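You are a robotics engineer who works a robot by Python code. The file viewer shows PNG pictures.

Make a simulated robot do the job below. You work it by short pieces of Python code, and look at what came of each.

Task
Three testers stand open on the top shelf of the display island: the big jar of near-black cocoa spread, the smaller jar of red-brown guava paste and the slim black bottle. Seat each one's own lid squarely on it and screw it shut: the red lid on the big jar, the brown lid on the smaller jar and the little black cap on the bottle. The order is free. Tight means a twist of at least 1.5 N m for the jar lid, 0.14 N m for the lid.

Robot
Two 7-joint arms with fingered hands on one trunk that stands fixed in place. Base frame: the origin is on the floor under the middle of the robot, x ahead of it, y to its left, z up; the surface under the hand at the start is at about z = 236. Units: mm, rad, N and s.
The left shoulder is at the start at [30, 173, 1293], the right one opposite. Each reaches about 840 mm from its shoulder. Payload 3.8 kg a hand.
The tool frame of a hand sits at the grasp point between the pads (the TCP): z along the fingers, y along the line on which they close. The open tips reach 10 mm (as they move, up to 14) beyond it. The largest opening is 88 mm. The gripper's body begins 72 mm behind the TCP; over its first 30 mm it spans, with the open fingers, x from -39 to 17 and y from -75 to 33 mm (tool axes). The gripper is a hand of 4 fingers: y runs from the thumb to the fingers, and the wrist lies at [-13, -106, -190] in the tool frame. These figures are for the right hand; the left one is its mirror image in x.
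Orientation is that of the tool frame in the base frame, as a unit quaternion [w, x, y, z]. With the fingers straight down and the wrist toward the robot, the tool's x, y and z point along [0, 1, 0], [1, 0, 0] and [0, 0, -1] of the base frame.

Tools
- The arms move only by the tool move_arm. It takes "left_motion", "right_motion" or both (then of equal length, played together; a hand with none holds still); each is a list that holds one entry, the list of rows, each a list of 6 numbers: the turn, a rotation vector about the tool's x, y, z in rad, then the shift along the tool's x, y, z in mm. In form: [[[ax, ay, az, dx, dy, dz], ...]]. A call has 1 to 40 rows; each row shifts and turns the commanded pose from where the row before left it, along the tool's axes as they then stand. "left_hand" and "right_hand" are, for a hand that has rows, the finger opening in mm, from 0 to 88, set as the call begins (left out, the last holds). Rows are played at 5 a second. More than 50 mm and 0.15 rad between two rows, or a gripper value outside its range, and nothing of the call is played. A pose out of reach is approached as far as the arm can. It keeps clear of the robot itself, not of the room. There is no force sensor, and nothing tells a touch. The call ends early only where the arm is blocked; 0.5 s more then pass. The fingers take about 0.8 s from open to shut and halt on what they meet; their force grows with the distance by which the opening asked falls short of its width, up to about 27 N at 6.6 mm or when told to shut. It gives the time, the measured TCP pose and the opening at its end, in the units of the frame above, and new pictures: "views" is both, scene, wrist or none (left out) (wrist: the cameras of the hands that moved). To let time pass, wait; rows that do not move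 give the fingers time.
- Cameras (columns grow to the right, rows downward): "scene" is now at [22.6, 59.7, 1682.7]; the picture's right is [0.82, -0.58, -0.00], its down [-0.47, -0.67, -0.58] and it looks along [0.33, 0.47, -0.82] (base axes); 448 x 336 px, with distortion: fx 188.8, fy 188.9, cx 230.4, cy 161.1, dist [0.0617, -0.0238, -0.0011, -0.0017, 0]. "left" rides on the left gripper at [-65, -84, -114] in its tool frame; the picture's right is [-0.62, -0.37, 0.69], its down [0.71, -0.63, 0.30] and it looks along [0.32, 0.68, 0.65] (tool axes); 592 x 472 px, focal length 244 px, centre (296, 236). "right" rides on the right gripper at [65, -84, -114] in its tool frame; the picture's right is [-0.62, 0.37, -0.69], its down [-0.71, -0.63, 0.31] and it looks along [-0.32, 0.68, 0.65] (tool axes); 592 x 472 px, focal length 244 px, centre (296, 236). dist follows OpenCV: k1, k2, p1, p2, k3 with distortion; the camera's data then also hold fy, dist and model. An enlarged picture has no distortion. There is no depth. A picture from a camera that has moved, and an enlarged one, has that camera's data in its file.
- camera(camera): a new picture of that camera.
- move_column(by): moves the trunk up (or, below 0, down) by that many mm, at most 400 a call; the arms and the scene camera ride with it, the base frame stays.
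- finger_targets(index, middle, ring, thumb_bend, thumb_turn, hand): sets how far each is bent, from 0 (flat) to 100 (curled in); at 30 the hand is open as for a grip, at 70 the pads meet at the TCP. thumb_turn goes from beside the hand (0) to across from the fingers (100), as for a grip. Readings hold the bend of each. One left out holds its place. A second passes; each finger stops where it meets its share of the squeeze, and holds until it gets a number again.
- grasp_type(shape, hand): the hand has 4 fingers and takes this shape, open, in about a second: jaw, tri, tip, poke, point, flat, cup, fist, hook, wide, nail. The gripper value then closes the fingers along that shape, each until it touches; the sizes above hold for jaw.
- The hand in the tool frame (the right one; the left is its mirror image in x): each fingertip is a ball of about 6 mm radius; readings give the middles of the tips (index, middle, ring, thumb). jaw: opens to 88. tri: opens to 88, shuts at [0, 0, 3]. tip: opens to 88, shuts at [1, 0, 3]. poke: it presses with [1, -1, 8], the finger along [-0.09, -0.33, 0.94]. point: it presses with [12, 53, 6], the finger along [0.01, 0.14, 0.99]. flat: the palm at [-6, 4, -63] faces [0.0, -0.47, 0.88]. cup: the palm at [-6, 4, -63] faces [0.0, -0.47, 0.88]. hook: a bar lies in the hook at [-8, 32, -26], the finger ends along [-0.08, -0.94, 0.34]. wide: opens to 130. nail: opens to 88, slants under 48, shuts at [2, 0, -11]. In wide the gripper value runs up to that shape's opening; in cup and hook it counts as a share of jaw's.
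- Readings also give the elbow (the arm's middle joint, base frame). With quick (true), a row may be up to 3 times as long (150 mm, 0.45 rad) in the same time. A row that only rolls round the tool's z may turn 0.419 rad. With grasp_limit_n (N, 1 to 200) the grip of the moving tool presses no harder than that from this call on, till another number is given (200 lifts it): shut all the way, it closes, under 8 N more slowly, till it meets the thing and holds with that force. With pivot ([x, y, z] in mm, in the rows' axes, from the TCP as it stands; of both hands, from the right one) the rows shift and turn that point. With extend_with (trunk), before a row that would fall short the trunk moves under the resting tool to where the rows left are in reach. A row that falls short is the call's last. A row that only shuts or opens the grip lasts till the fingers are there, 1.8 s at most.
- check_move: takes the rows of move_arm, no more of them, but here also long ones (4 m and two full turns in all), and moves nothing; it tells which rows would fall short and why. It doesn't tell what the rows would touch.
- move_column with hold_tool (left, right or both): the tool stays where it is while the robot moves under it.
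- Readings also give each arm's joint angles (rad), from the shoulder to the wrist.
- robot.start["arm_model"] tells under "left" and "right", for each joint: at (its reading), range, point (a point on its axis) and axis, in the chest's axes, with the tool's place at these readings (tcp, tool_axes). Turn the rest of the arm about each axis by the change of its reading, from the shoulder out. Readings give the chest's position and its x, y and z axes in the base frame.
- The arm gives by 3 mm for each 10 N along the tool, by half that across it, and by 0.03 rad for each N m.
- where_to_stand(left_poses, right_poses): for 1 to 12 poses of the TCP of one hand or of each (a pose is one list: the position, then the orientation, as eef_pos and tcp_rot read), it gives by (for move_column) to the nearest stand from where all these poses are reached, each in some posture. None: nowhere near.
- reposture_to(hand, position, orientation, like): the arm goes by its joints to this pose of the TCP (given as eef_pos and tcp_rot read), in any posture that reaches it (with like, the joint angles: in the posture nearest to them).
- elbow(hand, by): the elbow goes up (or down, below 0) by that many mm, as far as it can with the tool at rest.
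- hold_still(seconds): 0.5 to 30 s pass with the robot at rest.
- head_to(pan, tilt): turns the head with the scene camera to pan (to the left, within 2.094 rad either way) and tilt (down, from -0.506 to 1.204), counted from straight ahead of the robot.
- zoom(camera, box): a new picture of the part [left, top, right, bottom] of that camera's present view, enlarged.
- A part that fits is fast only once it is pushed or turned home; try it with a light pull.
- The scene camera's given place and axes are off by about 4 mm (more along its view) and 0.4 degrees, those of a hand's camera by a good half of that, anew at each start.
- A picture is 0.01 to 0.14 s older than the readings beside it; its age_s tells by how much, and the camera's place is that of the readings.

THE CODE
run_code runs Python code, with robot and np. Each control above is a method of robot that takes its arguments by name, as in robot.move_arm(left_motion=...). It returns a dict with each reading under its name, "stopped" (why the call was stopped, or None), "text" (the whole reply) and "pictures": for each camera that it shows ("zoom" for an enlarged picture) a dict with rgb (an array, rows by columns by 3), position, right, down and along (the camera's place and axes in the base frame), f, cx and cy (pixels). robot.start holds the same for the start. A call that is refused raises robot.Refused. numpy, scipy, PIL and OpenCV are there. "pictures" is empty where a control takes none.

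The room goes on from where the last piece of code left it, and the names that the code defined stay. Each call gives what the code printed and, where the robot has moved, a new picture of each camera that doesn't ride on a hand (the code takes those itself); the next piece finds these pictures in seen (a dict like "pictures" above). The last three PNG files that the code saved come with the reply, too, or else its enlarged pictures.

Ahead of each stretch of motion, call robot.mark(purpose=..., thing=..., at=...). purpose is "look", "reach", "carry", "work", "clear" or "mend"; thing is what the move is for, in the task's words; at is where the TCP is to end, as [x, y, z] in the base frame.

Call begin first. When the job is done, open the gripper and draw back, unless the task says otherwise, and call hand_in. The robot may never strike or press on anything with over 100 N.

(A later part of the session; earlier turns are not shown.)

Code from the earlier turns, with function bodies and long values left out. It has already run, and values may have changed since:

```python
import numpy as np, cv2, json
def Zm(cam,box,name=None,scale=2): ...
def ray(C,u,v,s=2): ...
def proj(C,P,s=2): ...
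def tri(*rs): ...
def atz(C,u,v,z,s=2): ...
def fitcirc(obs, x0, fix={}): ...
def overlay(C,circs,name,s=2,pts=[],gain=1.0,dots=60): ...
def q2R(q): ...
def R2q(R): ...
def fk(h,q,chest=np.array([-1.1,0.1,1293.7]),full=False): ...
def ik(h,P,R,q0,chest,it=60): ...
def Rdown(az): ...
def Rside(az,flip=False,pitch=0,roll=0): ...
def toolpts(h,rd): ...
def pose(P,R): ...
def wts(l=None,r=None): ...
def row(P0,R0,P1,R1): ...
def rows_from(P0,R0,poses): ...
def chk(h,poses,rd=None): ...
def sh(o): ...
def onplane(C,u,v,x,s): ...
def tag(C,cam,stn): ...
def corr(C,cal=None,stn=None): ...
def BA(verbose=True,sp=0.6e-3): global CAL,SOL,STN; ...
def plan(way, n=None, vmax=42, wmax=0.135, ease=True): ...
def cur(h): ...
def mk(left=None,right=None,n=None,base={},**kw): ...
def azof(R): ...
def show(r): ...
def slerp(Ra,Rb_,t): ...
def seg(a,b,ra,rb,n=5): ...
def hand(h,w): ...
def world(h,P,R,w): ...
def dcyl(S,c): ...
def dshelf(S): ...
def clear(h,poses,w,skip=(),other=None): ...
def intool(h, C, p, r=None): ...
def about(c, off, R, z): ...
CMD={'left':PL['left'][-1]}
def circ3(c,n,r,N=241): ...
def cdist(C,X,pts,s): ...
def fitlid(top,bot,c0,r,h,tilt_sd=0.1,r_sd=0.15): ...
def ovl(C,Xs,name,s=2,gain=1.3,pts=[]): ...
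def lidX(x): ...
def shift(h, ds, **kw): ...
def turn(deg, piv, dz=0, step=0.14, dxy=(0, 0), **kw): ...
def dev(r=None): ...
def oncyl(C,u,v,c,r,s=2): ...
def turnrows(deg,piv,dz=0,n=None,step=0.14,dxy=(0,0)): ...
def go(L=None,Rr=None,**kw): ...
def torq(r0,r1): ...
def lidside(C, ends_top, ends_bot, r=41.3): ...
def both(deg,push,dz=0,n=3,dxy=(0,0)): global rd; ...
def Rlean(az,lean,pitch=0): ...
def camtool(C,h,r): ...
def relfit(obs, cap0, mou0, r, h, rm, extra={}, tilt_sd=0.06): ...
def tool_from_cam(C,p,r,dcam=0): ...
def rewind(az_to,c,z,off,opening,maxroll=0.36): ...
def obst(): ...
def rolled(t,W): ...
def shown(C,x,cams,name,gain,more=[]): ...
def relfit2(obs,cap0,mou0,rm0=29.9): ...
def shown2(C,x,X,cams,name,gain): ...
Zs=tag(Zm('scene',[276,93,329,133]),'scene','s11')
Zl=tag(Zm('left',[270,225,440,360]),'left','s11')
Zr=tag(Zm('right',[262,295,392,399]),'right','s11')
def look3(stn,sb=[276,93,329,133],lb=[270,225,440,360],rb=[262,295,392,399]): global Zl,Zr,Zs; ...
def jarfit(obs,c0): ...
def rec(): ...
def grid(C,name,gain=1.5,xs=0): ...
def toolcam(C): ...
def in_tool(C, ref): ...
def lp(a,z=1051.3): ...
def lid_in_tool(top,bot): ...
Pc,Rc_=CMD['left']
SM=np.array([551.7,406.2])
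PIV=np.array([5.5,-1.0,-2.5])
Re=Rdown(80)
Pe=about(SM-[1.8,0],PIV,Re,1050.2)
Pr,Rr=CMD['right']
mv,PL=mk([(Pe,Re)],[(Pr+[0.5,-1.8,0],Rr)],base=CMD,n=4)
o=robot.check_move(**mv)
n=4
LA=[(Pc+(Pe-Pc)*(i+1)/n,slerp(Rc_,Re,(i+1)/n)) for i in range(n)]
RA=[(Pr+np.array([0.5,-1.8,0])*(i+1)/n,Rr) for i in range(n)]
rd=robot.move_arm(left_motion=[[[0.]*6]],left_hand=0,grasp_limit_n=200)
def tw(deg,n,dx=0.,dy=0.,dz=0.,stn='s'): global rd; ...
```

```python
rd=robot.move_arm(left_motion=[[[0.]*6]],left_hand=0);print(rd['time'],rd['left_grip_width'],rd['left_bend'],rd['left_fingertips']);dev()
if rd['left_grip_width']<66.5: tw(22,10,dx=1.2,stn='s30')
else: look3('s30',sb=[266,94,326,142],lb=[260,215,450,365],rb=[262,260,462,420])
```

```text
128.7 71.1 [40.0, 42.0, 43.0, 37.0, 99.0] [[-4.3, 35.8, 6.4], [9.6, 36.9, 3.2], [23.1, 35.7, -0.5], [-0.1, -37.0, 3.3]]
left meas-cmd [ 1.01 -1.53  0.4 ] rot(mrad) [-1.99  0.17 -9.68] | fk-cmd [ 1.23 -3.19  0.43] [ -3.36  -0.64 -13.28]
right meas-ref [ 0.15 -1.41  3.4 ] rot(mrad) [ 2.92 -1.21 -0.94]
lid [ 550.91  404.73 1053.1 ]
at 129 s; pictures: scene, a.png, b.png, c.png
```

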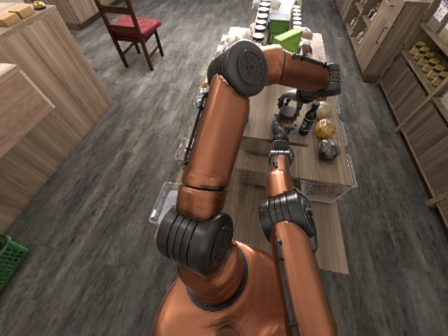

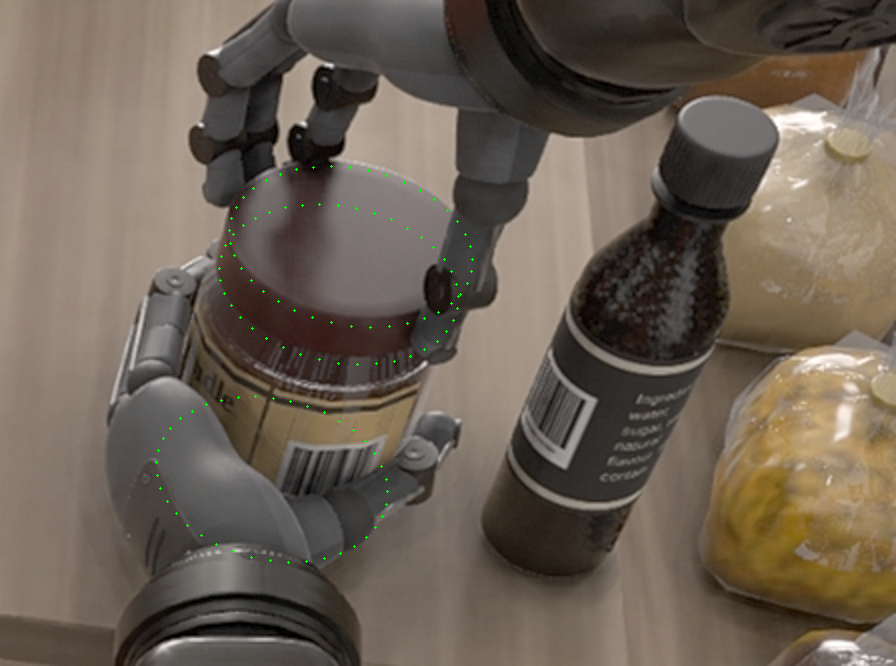

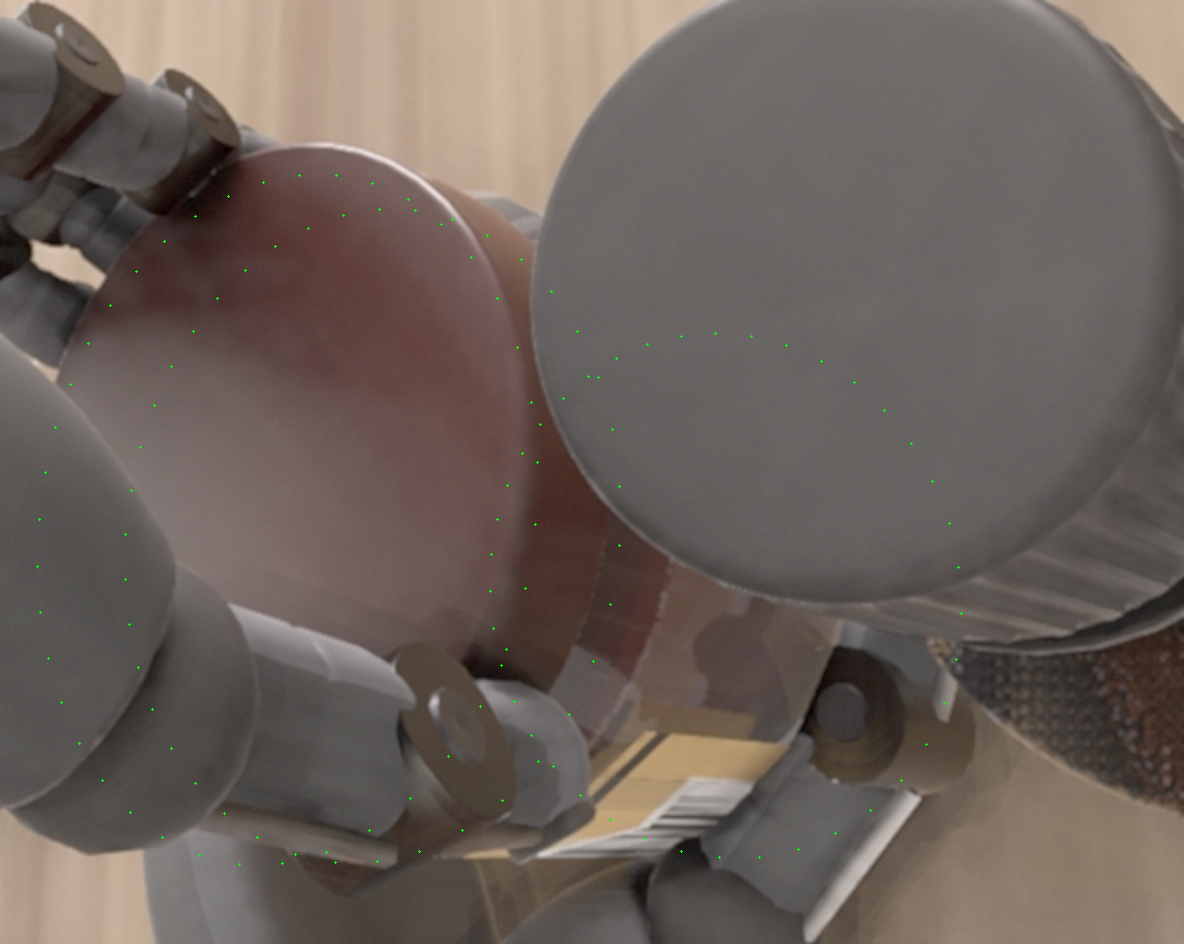

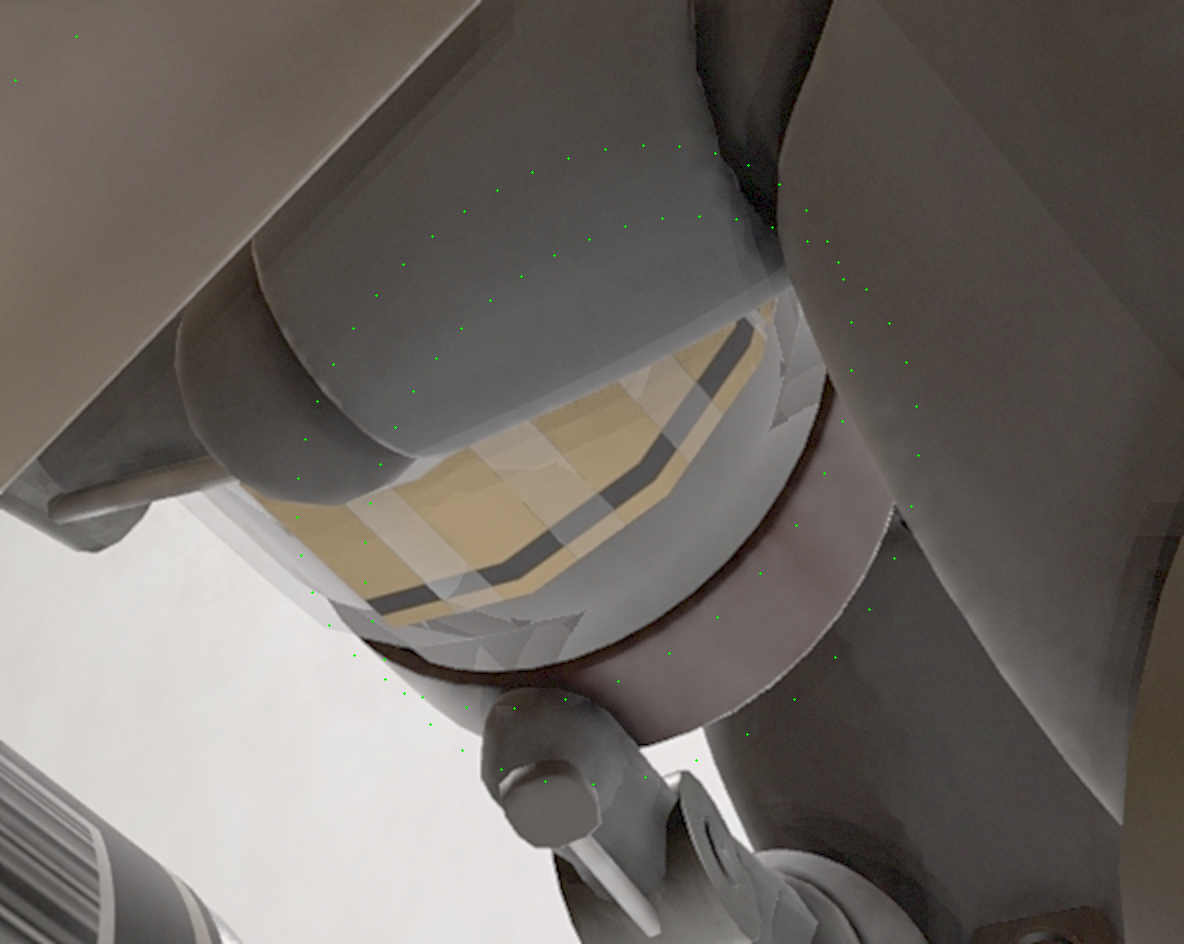

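```python
tw(16,8,dx=1.5,stn='s31')
```

```text
t 130.8 stopped None chest [-0.1, -0.1, 1162.1]
left [ 555.8  405.  1050.1] yaz 64.8 z [0.0, -0.008, -1.0] w 70.2 bend [40.0, 43.0, 43.0, 41.0, 97.0] q [0.593, 0.651, 0.553, 1.532, -1.482, 1.089, 1.705] elb [224.9, 356.8, 1349.7]
right [569.2 406.  989.7] yaz 96.7 z [0.993, 0.117, 0.0] w 59.2 bend [40.0, 45.0, 44.0, 41.0, 100.0] q [-1.054, 1.831, -0.675, 0.756, 0.443, -0.611, -1.421] elb [200.1, 104.1, 1147.9]
["left joints allow a turn about the tool's z of: [2.443, -1.222]"]
left meas-cmd [ 2.    0.05 -0.1 ] rot(mrad) [-8.24 -0.15 14.28] | fk-cmd [ 0.93 -0.71  0.83] [-7.75  0.06 17.89]
right meas-ref [-0.35 -1.61  3.3 ] rot(mrad) [  1.41   0.1  -22.2 ]
[[-4.1, 36.4, 5.7], [10.7, 35.7, 3.4], [23.1, 35.7, -0.5], [-4.7, -36.3, 4.6]] [[4.1, 39.5, 2.8], [-9.8, 32.3, 3.7], [-22.3, 33.7, 0.7], [-1.8, -33.6, 2.7]]
lid [ 550.4   406.46 1052.59]
torque L 0.71 (fk 0.83) R 0.54
left offset in tool [-0.87  0.03  0.3 ] [-0.52 -0.33 -0.82]
at 131 s; pictures: scene, a.png, b.png, c.png
```

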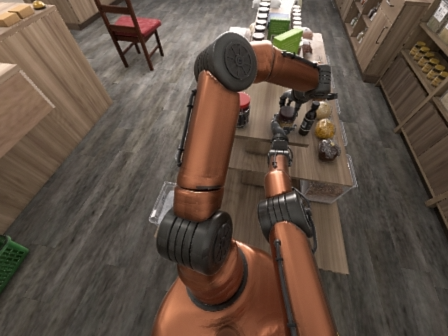

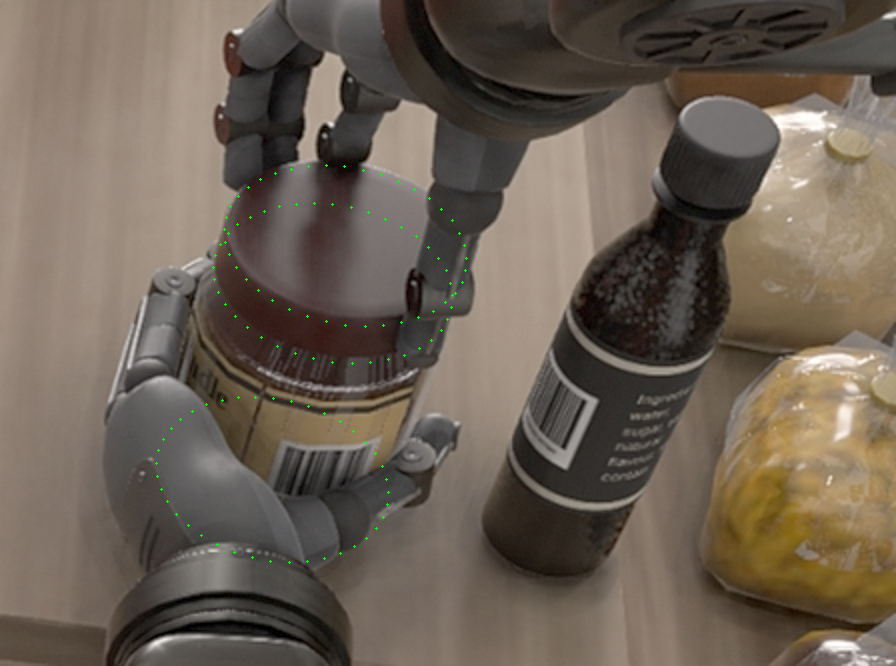

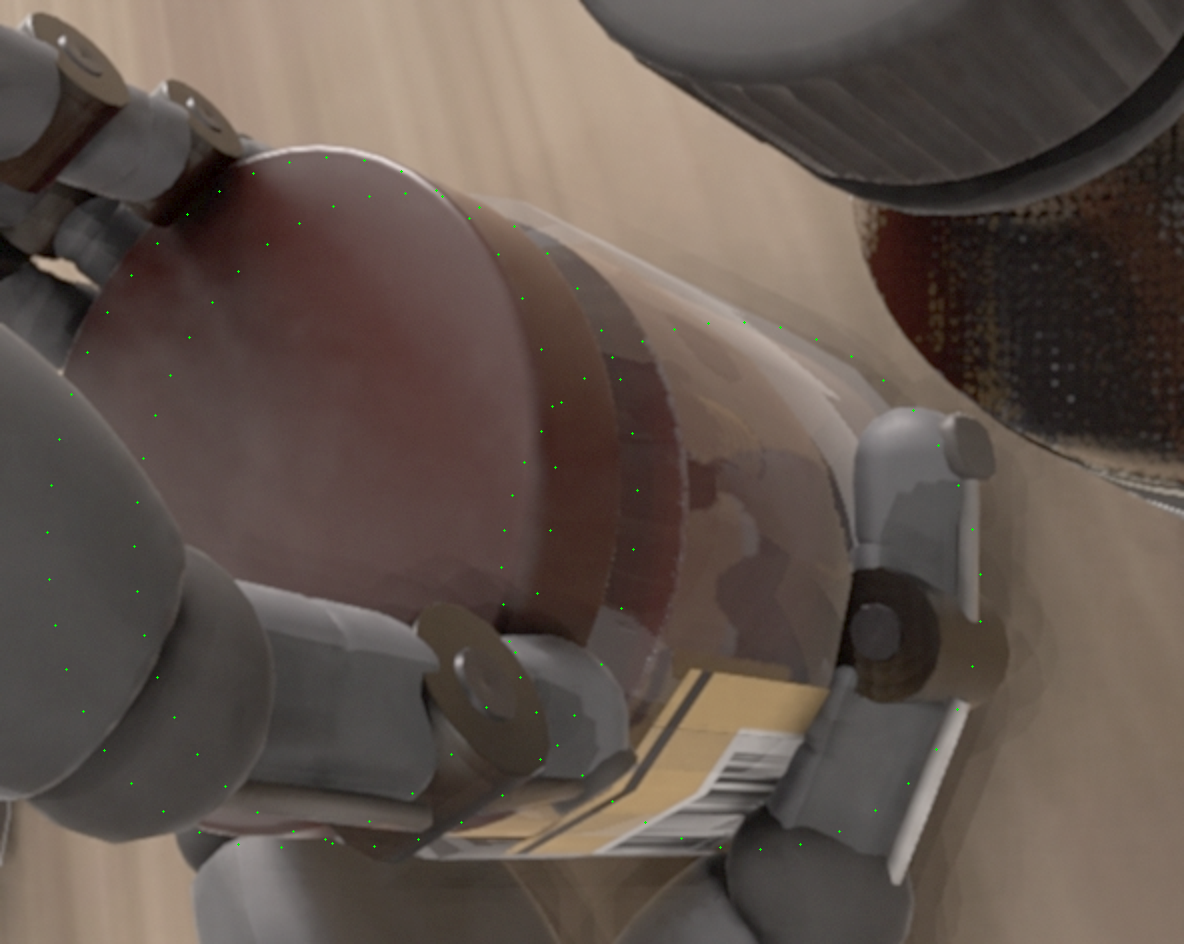

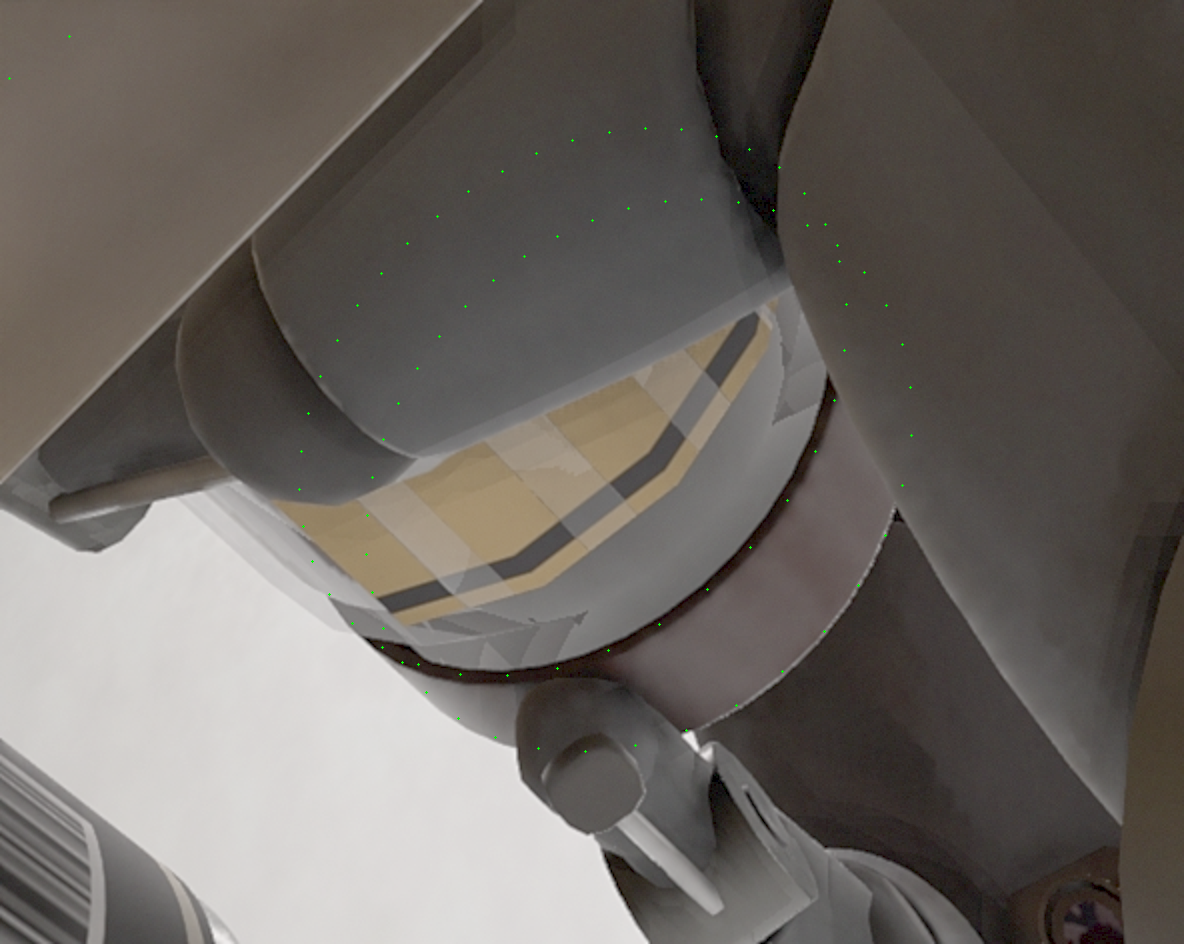

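```python
tw(10,5,dx=1.0,stn='s32')
```

```text
t 132.3 stopped None chest [-0.1, -0.6, 1162.2]
left [ 557.   400.8 1052.9] yaz 54.4 z [0.01, -0.007, -1.0] w 65.6 bend [44.0, 42.0, 43.0, 43.0, 100.0] q [0.644, 0.611, 0.572, 1.595, -1.51, 0.953, 1.587] elb [209.6, 362.2, 1356.3]
right [566.9 407.3 989.3] yaz 96.9 z [0.993, 0.12, 0.004] w 58.7 bend [39.0, 45.0, 43.0, 42.0, 100.0] q [-1.063, 1.827, -0.675, 0.766, 0.445, -0.614, -1.426] elb [200.3, 105.4, 1147.6]
["left joints allow a turn about the tool's z of: [2.269, -1.396]"]
left meas-cmd [ 4.44 -3.68  2.7 ] rot(mrad) [ -7.51 -10.18   6.32] | fk-cmd [ 3.41 -3.09  2.05] [-5.86 -8.57 12.06]
right meas-ref [-2.65 -0.31  2.9 ] rot(mrad) [ -6.76  -4.73 -19.29]
[[-6.2, 32.0, 6.1], [7.6, 35.8, 2.4], [23.4, 36.3, 0.0], [-0.9, -34.7, 2.4]] [[4.7, 40.0, 3.1], [-9.6, 32.9, 4.0], [-23.0, 36.2, 1.4], [-2.1, -33.6, 2.5]]
lid [ 551.92  403.21 1055.33]
torque L 0.44 (fk 0.64) R 0.44
left offset in tool [-5.04 -1.43 -2.44] [-3.99 -0.71 -2.  ]
at 132 s; pictures: scene, a.png, b.png, c.png
```

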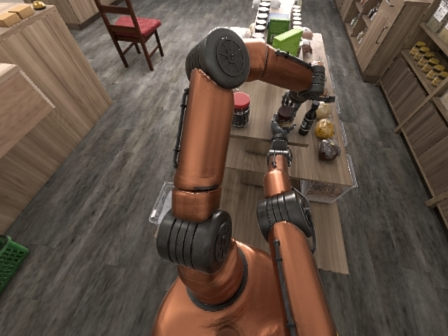

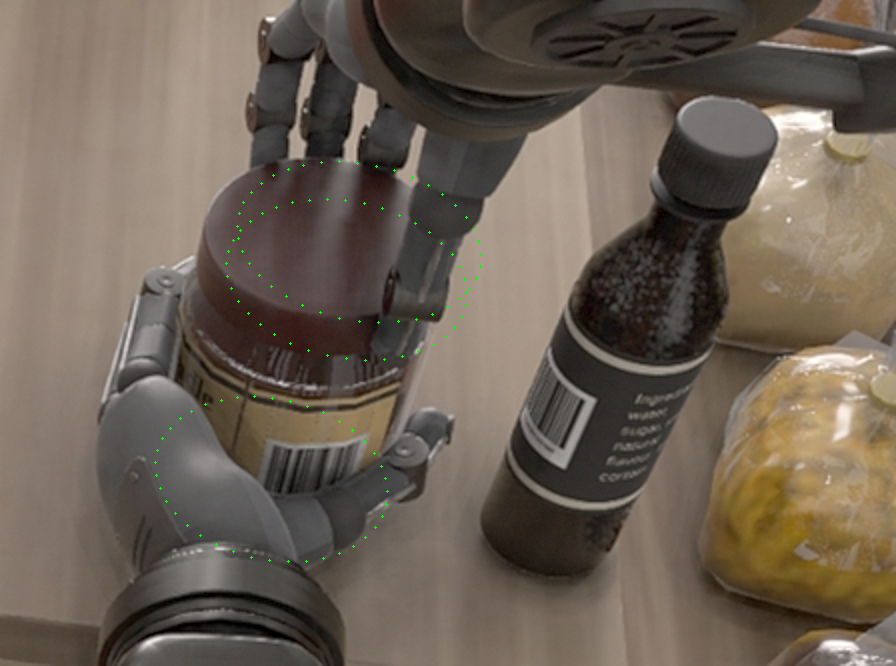

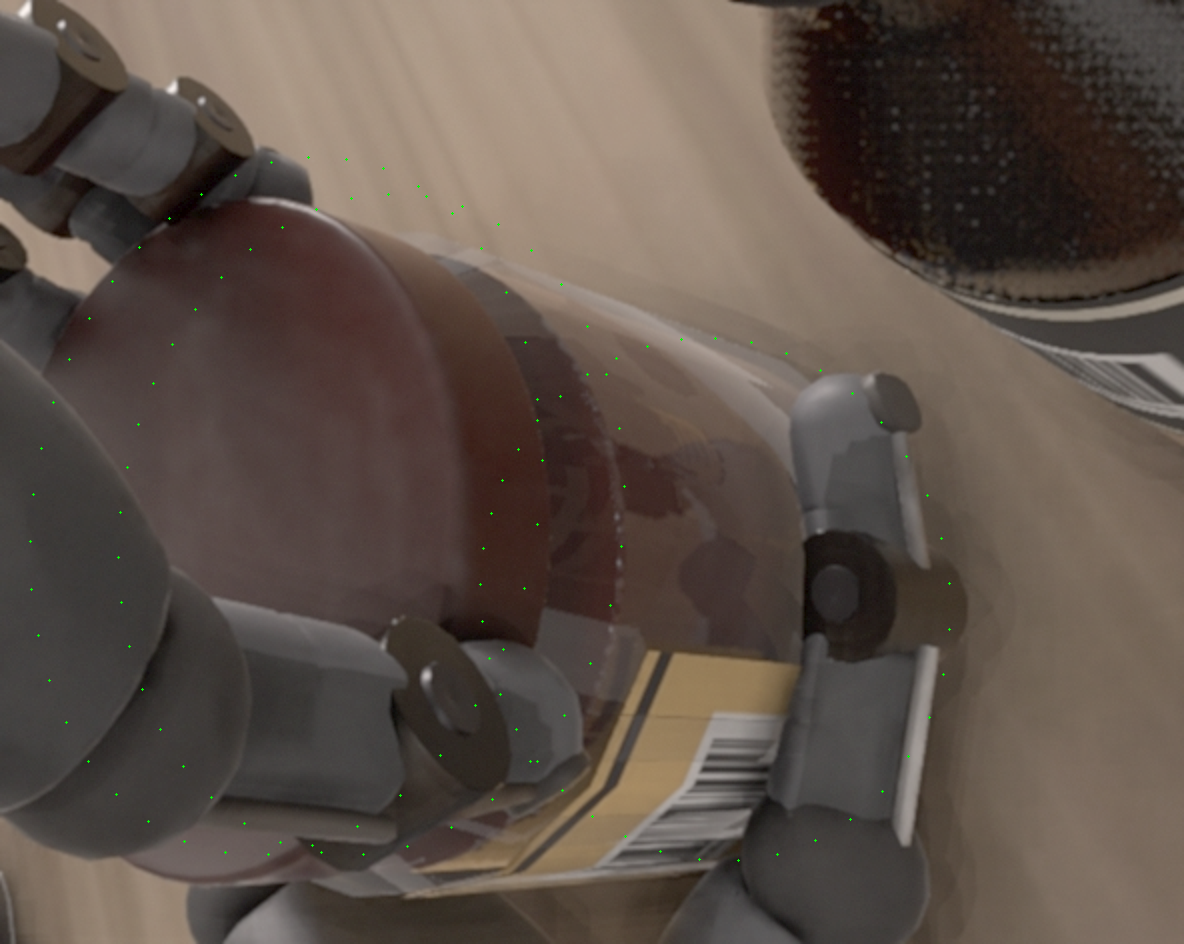

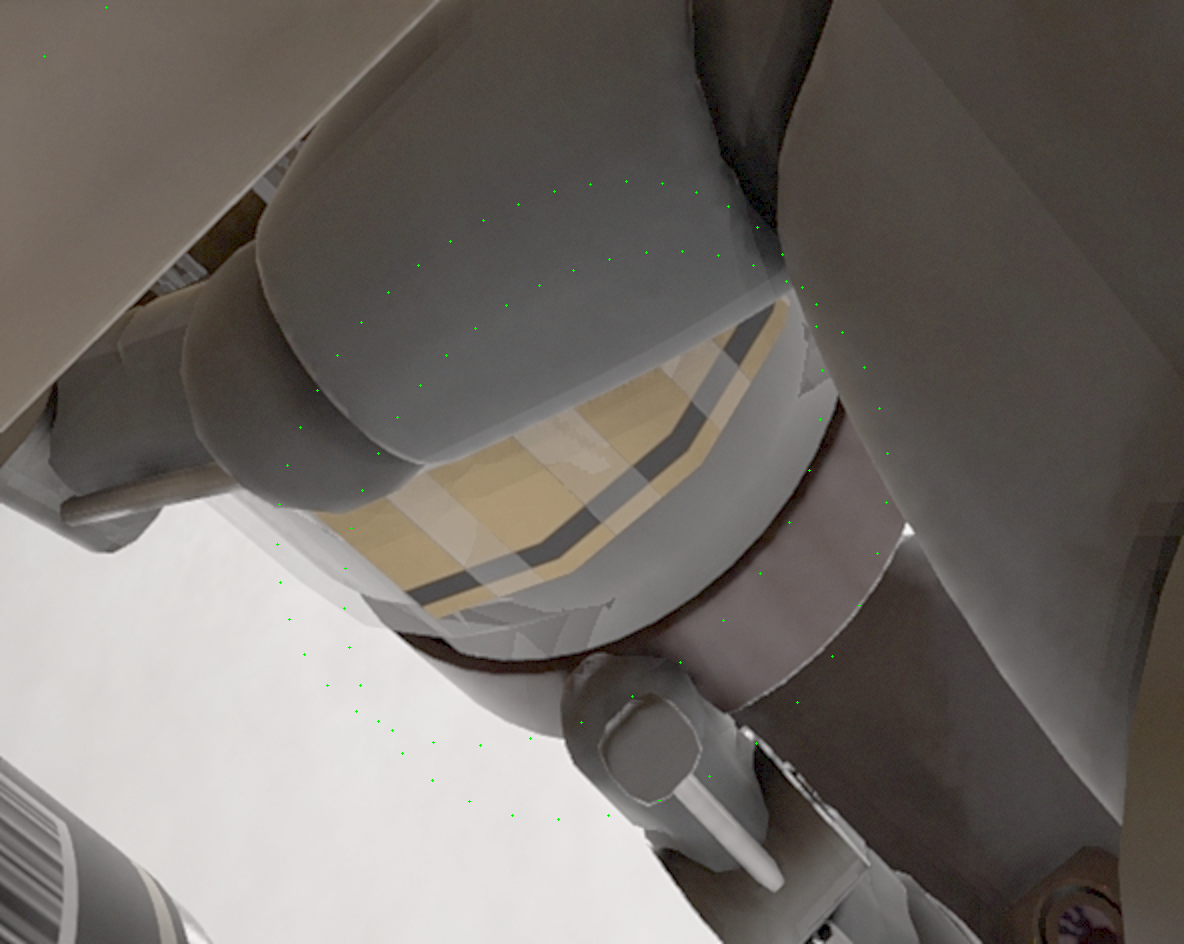

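```python
robot.mark(purpose='mend',thing='brown lid',at=[553,407,1050])
rd=robot.move_arm(left_motion=[[[0.]*6]],left_hand=88);print(rd['time'],rd['left_grip_width'],rd['left_bend'],rd['left_fingertips']);dev()
look3('s33',sb=[266,94,326,142],lb=[260,215,450,365],rb=[262,260,462,420])
```

```text
133.9 85.0 [31.0, 30.0, 30.0, 4.0, 97.0] [[-5.9, 47.8, 3.1], [8.9, 50.2, 3.6], [22.9, 51.3, 0.1], [-0.3, -50.4, 0.6]]
left meas-cmd [1.74 0.52 1.4 ] rot(mrad) [-2.52 -1.28 -8.23] | fk-cmd [0.1  0.79 0.05] [-2.86 -0.75 -5.66]
right meas-ref [-0.75 -0.41  2.8 ] rot(mrad) [-4.13 -1.71 -5.17]
lid [ 549.28  407.47 1054.09]
at 134 s; pictures: scene, a.png, b.png, c.png
```

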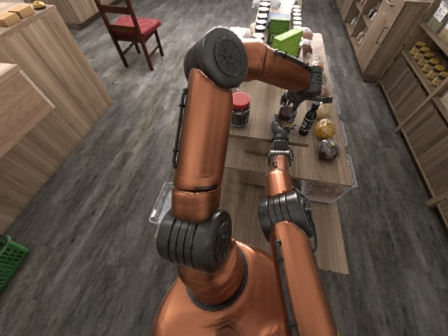

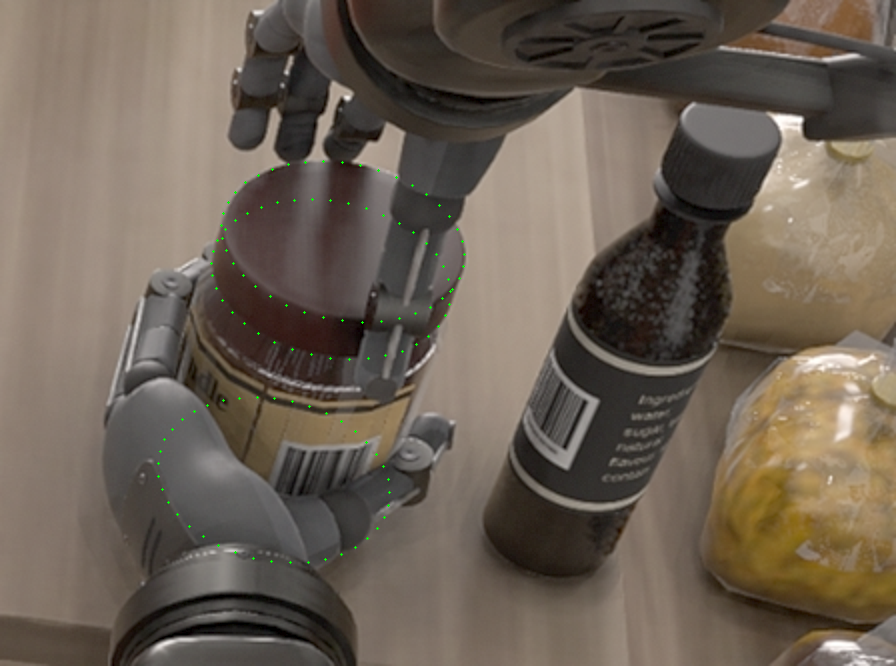

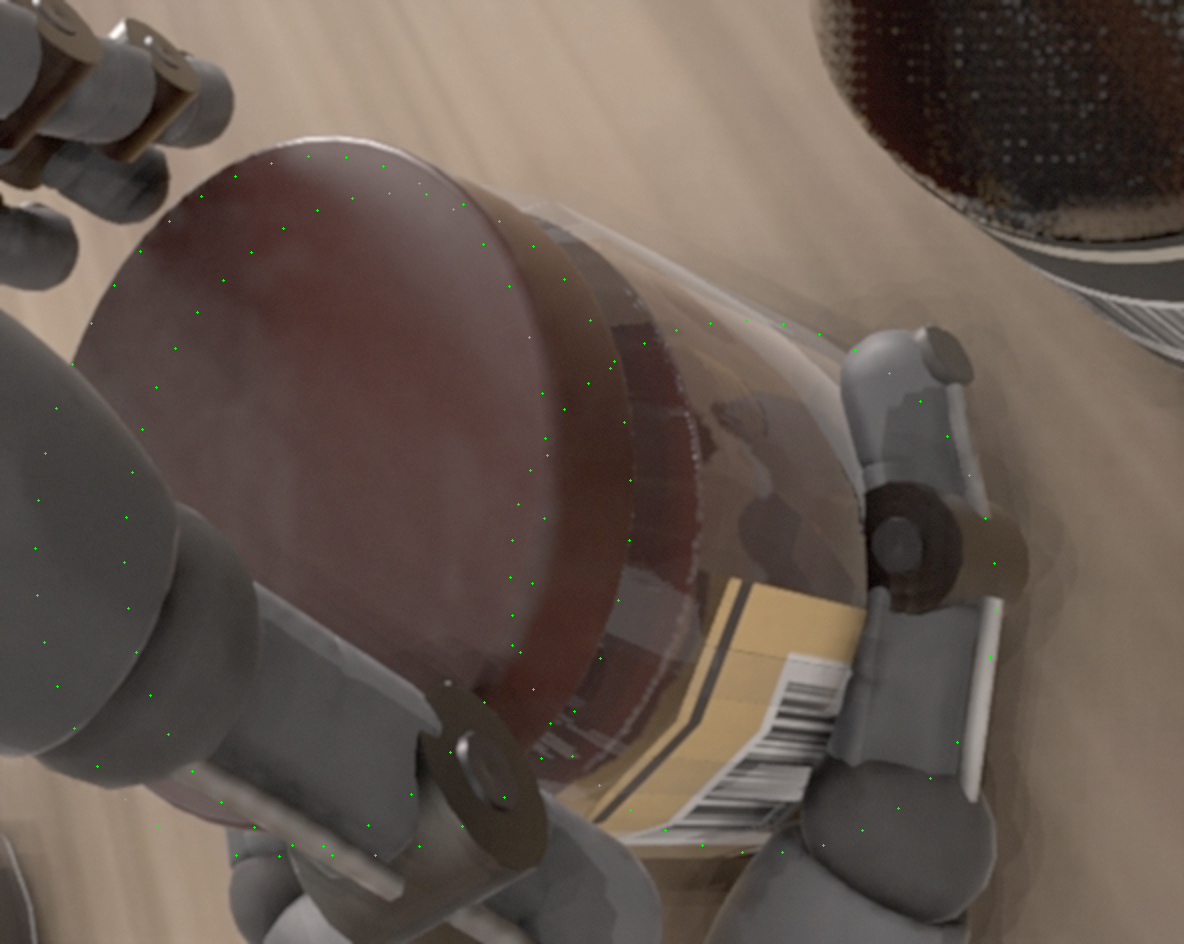

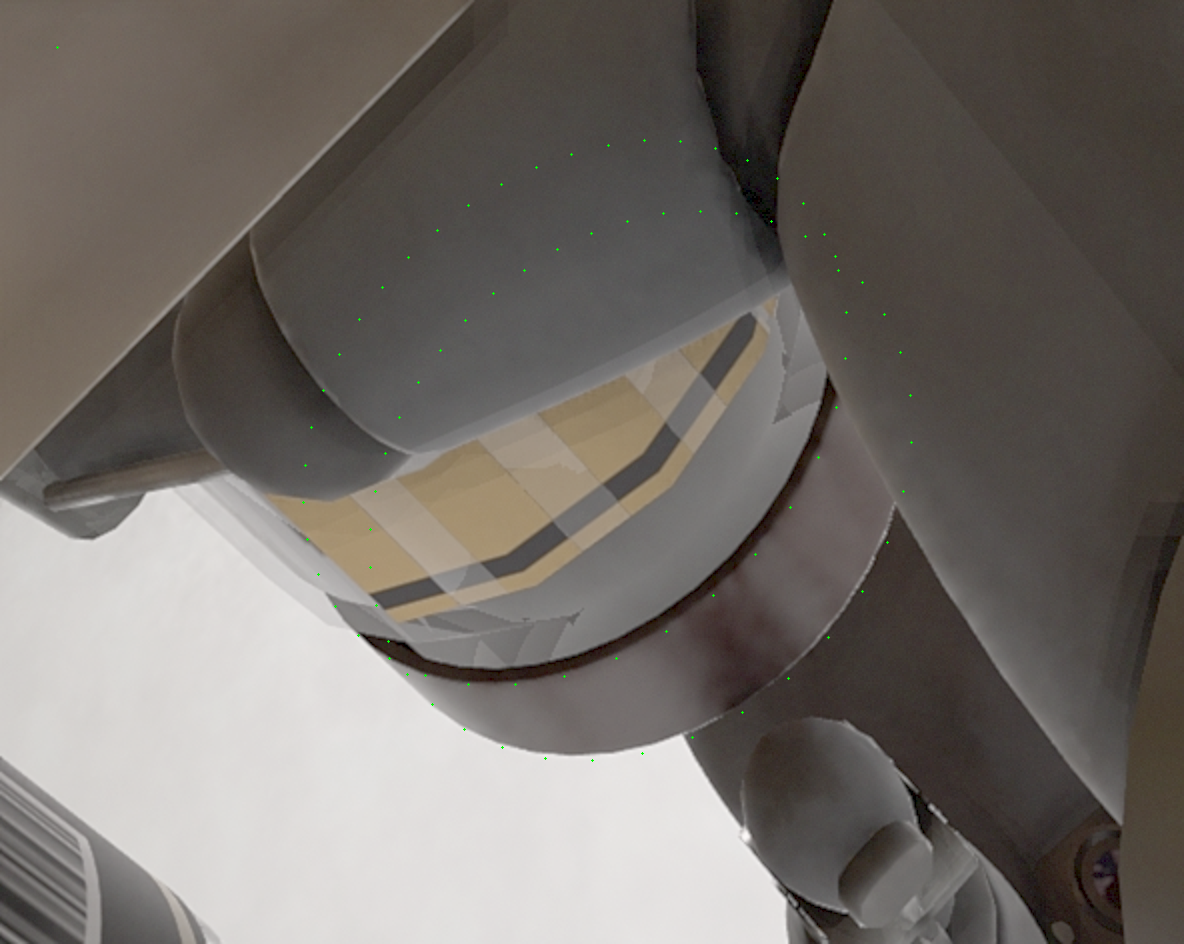

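```python
obsL=[(Zl,{'top':[(215,178),(270,148),(335,136),(400,151),(470,200),(522,280),(550,390),(555,500),(140,245),(95,315),(160,795),(230,826)],
           'bot':[(540,215),(595,290),(628,390),(633,500),(610,620),(555,720)]}),
      (Zr,{'bot':[(362,637),(430,672),(500,682),(600,664),(690,612),(765,535),(820,430)],'top':[(450,713),(515,746),(580,754),(670,737),(765,690),(845,603),(892,512)]}),
      (Zs,{'top':[(220,240),(245,184),(325,161),(390,174),(464,255),(450,293),(320,316),(250,283)],'bot':[(212,268),(240,320),(300,351),(350,355),(440,318)]})]
x,X,cams=jarfit(obsL,[551,406.5,1053])
lid_in_tool(obsL[0][1]['top'],obsL[0][1]['bot'])
SM=x[:2].copy()
PIV=np.array([2.0,-1.0,-3.0])
Re=Rdown(80);Pe=about(SM-[1.6,0.1],PIV,Re,1049.7)
Pc,Rc_=CMD['left'];n=4
LA=[(Pc+(Pe-Pc)*(i+1)/n,slerp(Rc_,Re,(i+1)/n)) for i in range(n)]
assert np.linalg.norm(np.array(rows_from(Pc,Rc_,LA))[:,:3],axis=1).max()<0.149 and np.linalg.norm(SM-[550.5,407])<2.5
rd=go(LA);show(rd);dev();print(rd['left_fingertips'],rd['right_fingertips'])
look3('s34',sb=[266,94,326,142],lb=[260,215,450,365],rb=[262,260,462,420])
```

```text
top [ 550.15  407.73 1053.88] tilt [-0.26  0.24] H 94.5 cams [-1.44  0.36 -0.02  0.67 -0.14 -0.16  0.44 -0.21  0.19] res [-1.  -0.2  0.4 -0.1 -0.1  0.1  0.   2.2 -0.2  0.1  0.4  0.5  2.2  0.7 -0.5 -1.2 -0.4 -0.8  0.2 -0.8 -0.4  0.7  0.4 -0.4 -1.6 -0.   0.2 -0.  -0.3  0.9  0.
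  0.5  1.  -0.2  0.2  0.2  0.4  1.   0.2  0.5 -0.4  0.1  0.1 -1.  -0.8 -0.1  0.1  0.  -0.   0.  -0.  -1.   0.2 -0.   0.4 -0.1 -0.1  0.3 -0.1  0.1]
left cam only: lid in tool [ 3.56  0.24 -2.3 ] tilt [-0.18  0.35] 3.5
t 135.0 stopped None chest [-0.3, 0.1, 1162.4]
left [ 552.1  408.9 1051.1] yaz 79.6 z [-0.0, -0.002, -1.0] w 85.0 bend [31.0, 30.0, 30.0, 8.0, 97.0] q [0.525, 0.709, 0.518, 1.433, -1.436, 1.262, 1.868] elb [240.4, 346.7, 1340.2]
right [568.8 407.1 989.2] yaz 97.7 z [0.991, 0.134, -0.002] w 60.0 bend [38.0, 45.0, 44.0, 42.0, 99.0] q [-1.052, 1.826, -0.675, 0.766, 0.401, -0.618, -1.386] elb [200.3, 101.1, 1147.0]
["left joints allow a turn about the tool's z of: [2.793, -1.047]"]
left meas-cmd [1.41 0.63 1.4 ] rot(mrad) [-1.99  0.17 -7.69] | fk-cmd [ 1.14 -0.59  0.56] [-1.98  0.21 -7.68]
right meas-ref [-0.75 -0.51  2.8 ] rot(mrad) [-4.33  1.11 -5.17]
[[-5.9, 47.8, 3.1], [8.9, 50.2, 3.6], [22.9, 51.3, 0.1], [-0.3, -50.4, 0.6]] [[3.5, 41.1, 3.2], [-9.6, 32.9, 4.0], [-22.9, 34.9, 1.4], [0.0, -33.0, 3.3]]
lid [ 549.95  408.28 1054.1 ]
at 135 s; pictures: scene, a.png, b.png, c.png
```

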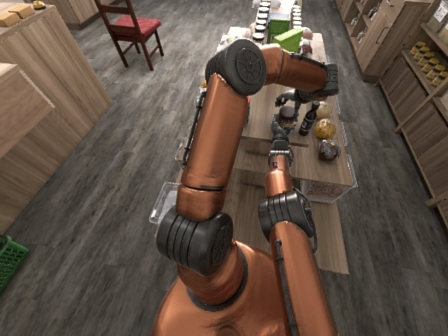

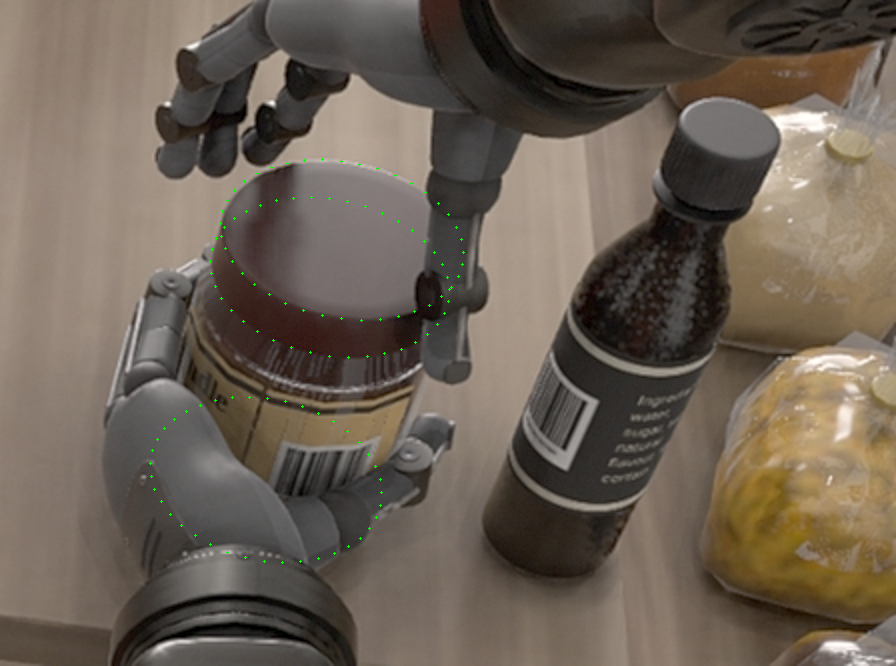

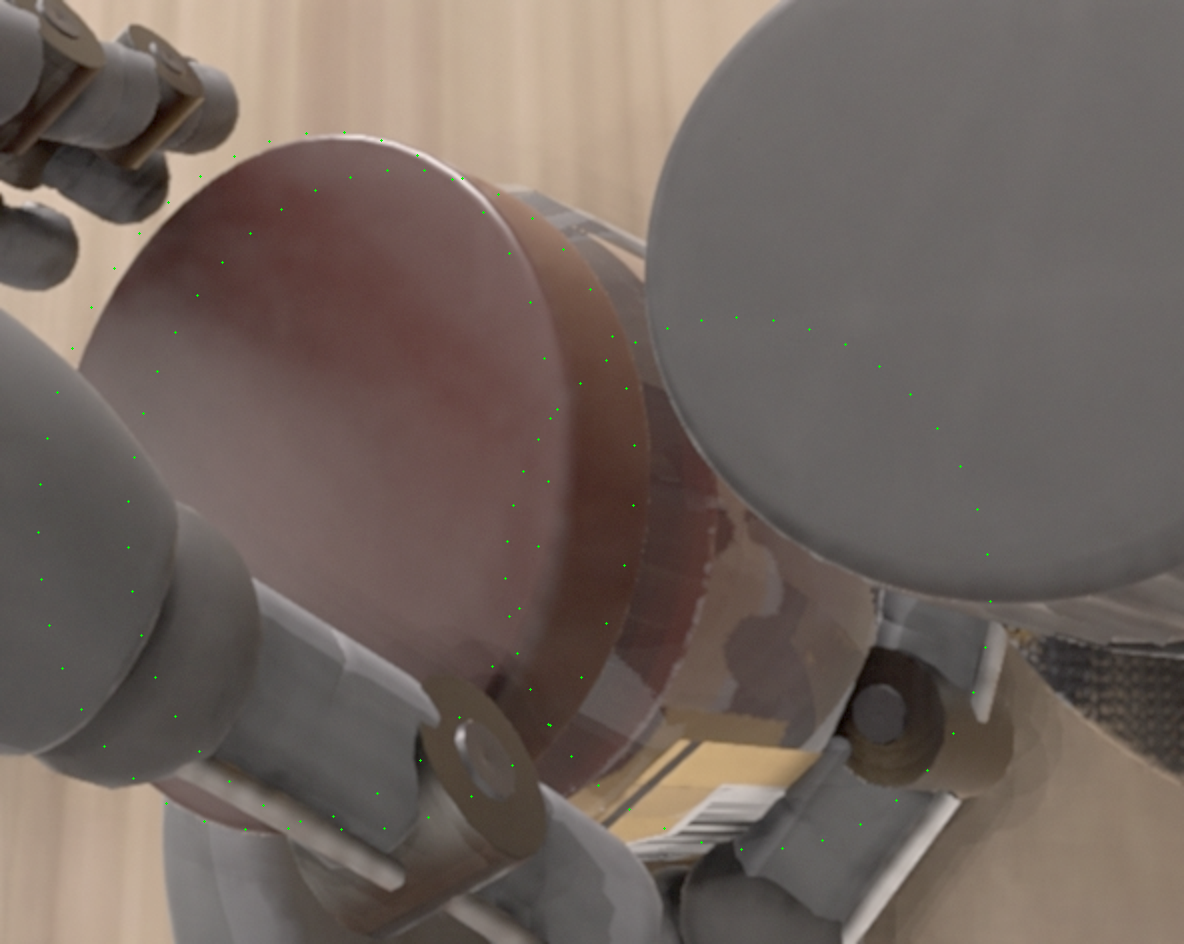

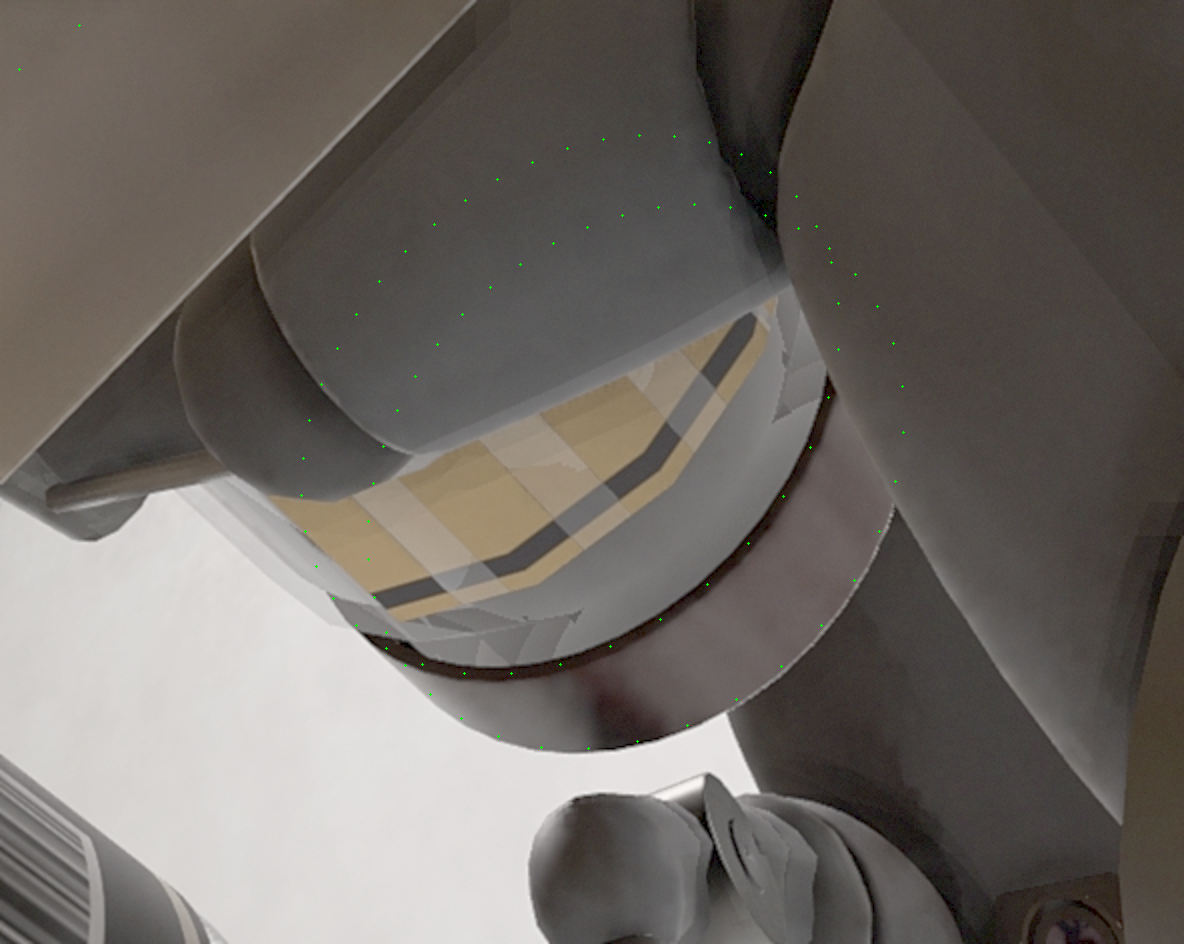

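```python
robot.mark(purpose='work',thing='brown lid',at=[float(v) for v in CMD['left'][0]])
Pl,Rl=CMD['left']
rd=go([(Pl+Rl@np.array([-0.6,-0.8,0.4]),Rl)],left_hand=0,grasp_limit_n=200);print(rd['time'],rd['left_grip_width'],rd['left_bend'],rd['left_fingertips'])
rd=robot.move_arm(left_motion=[[[0.]*6]],left_hand=0);print(rd['time'],rd['left_grip_width'],rd['left_bend'],rd['left_fingertips']);dev()
look3('s35',sb=[266,94,326,142],lb=[260,215,450,365],rb=[262,260,462,420]);rec()
```

```text
135.7 79.5 [36.0, 35.0, 37.0, 34.0, 97.0] [[-4.8, 40.0, 5.1], [9.0, 44.3, 3.7], [23.0, 43.0, 0.4], [-0.3, -43.5, 2.4]]
136.5 72.5 [34.0, 42.0, 43.0, 37.0, 99.0] [[-4.7, 43.9, 4.7], [9.5, 35.7, 3.5], [23.3, 35.9, -0.4], [-0.1, -39.7, 3.1]]
left meas-cmd [2.25 1.53 0.3 ] rot(mrad) [ -1.99   0.17 -11.67] | fk-cmd [1.5  0.6  1.58] [-1.82 -1.23 -8.01]
right meas-ref [-0.75 -0.51  2.7 ] rot(mrad) [ 0.   -0.   -3.67]
lid [ 551.25  408.29 1052.6 ]
torque L -0.16 (fk -0.03) R -0.08
at 137 s; pictures: scene, a.png, b.png, c.png
```

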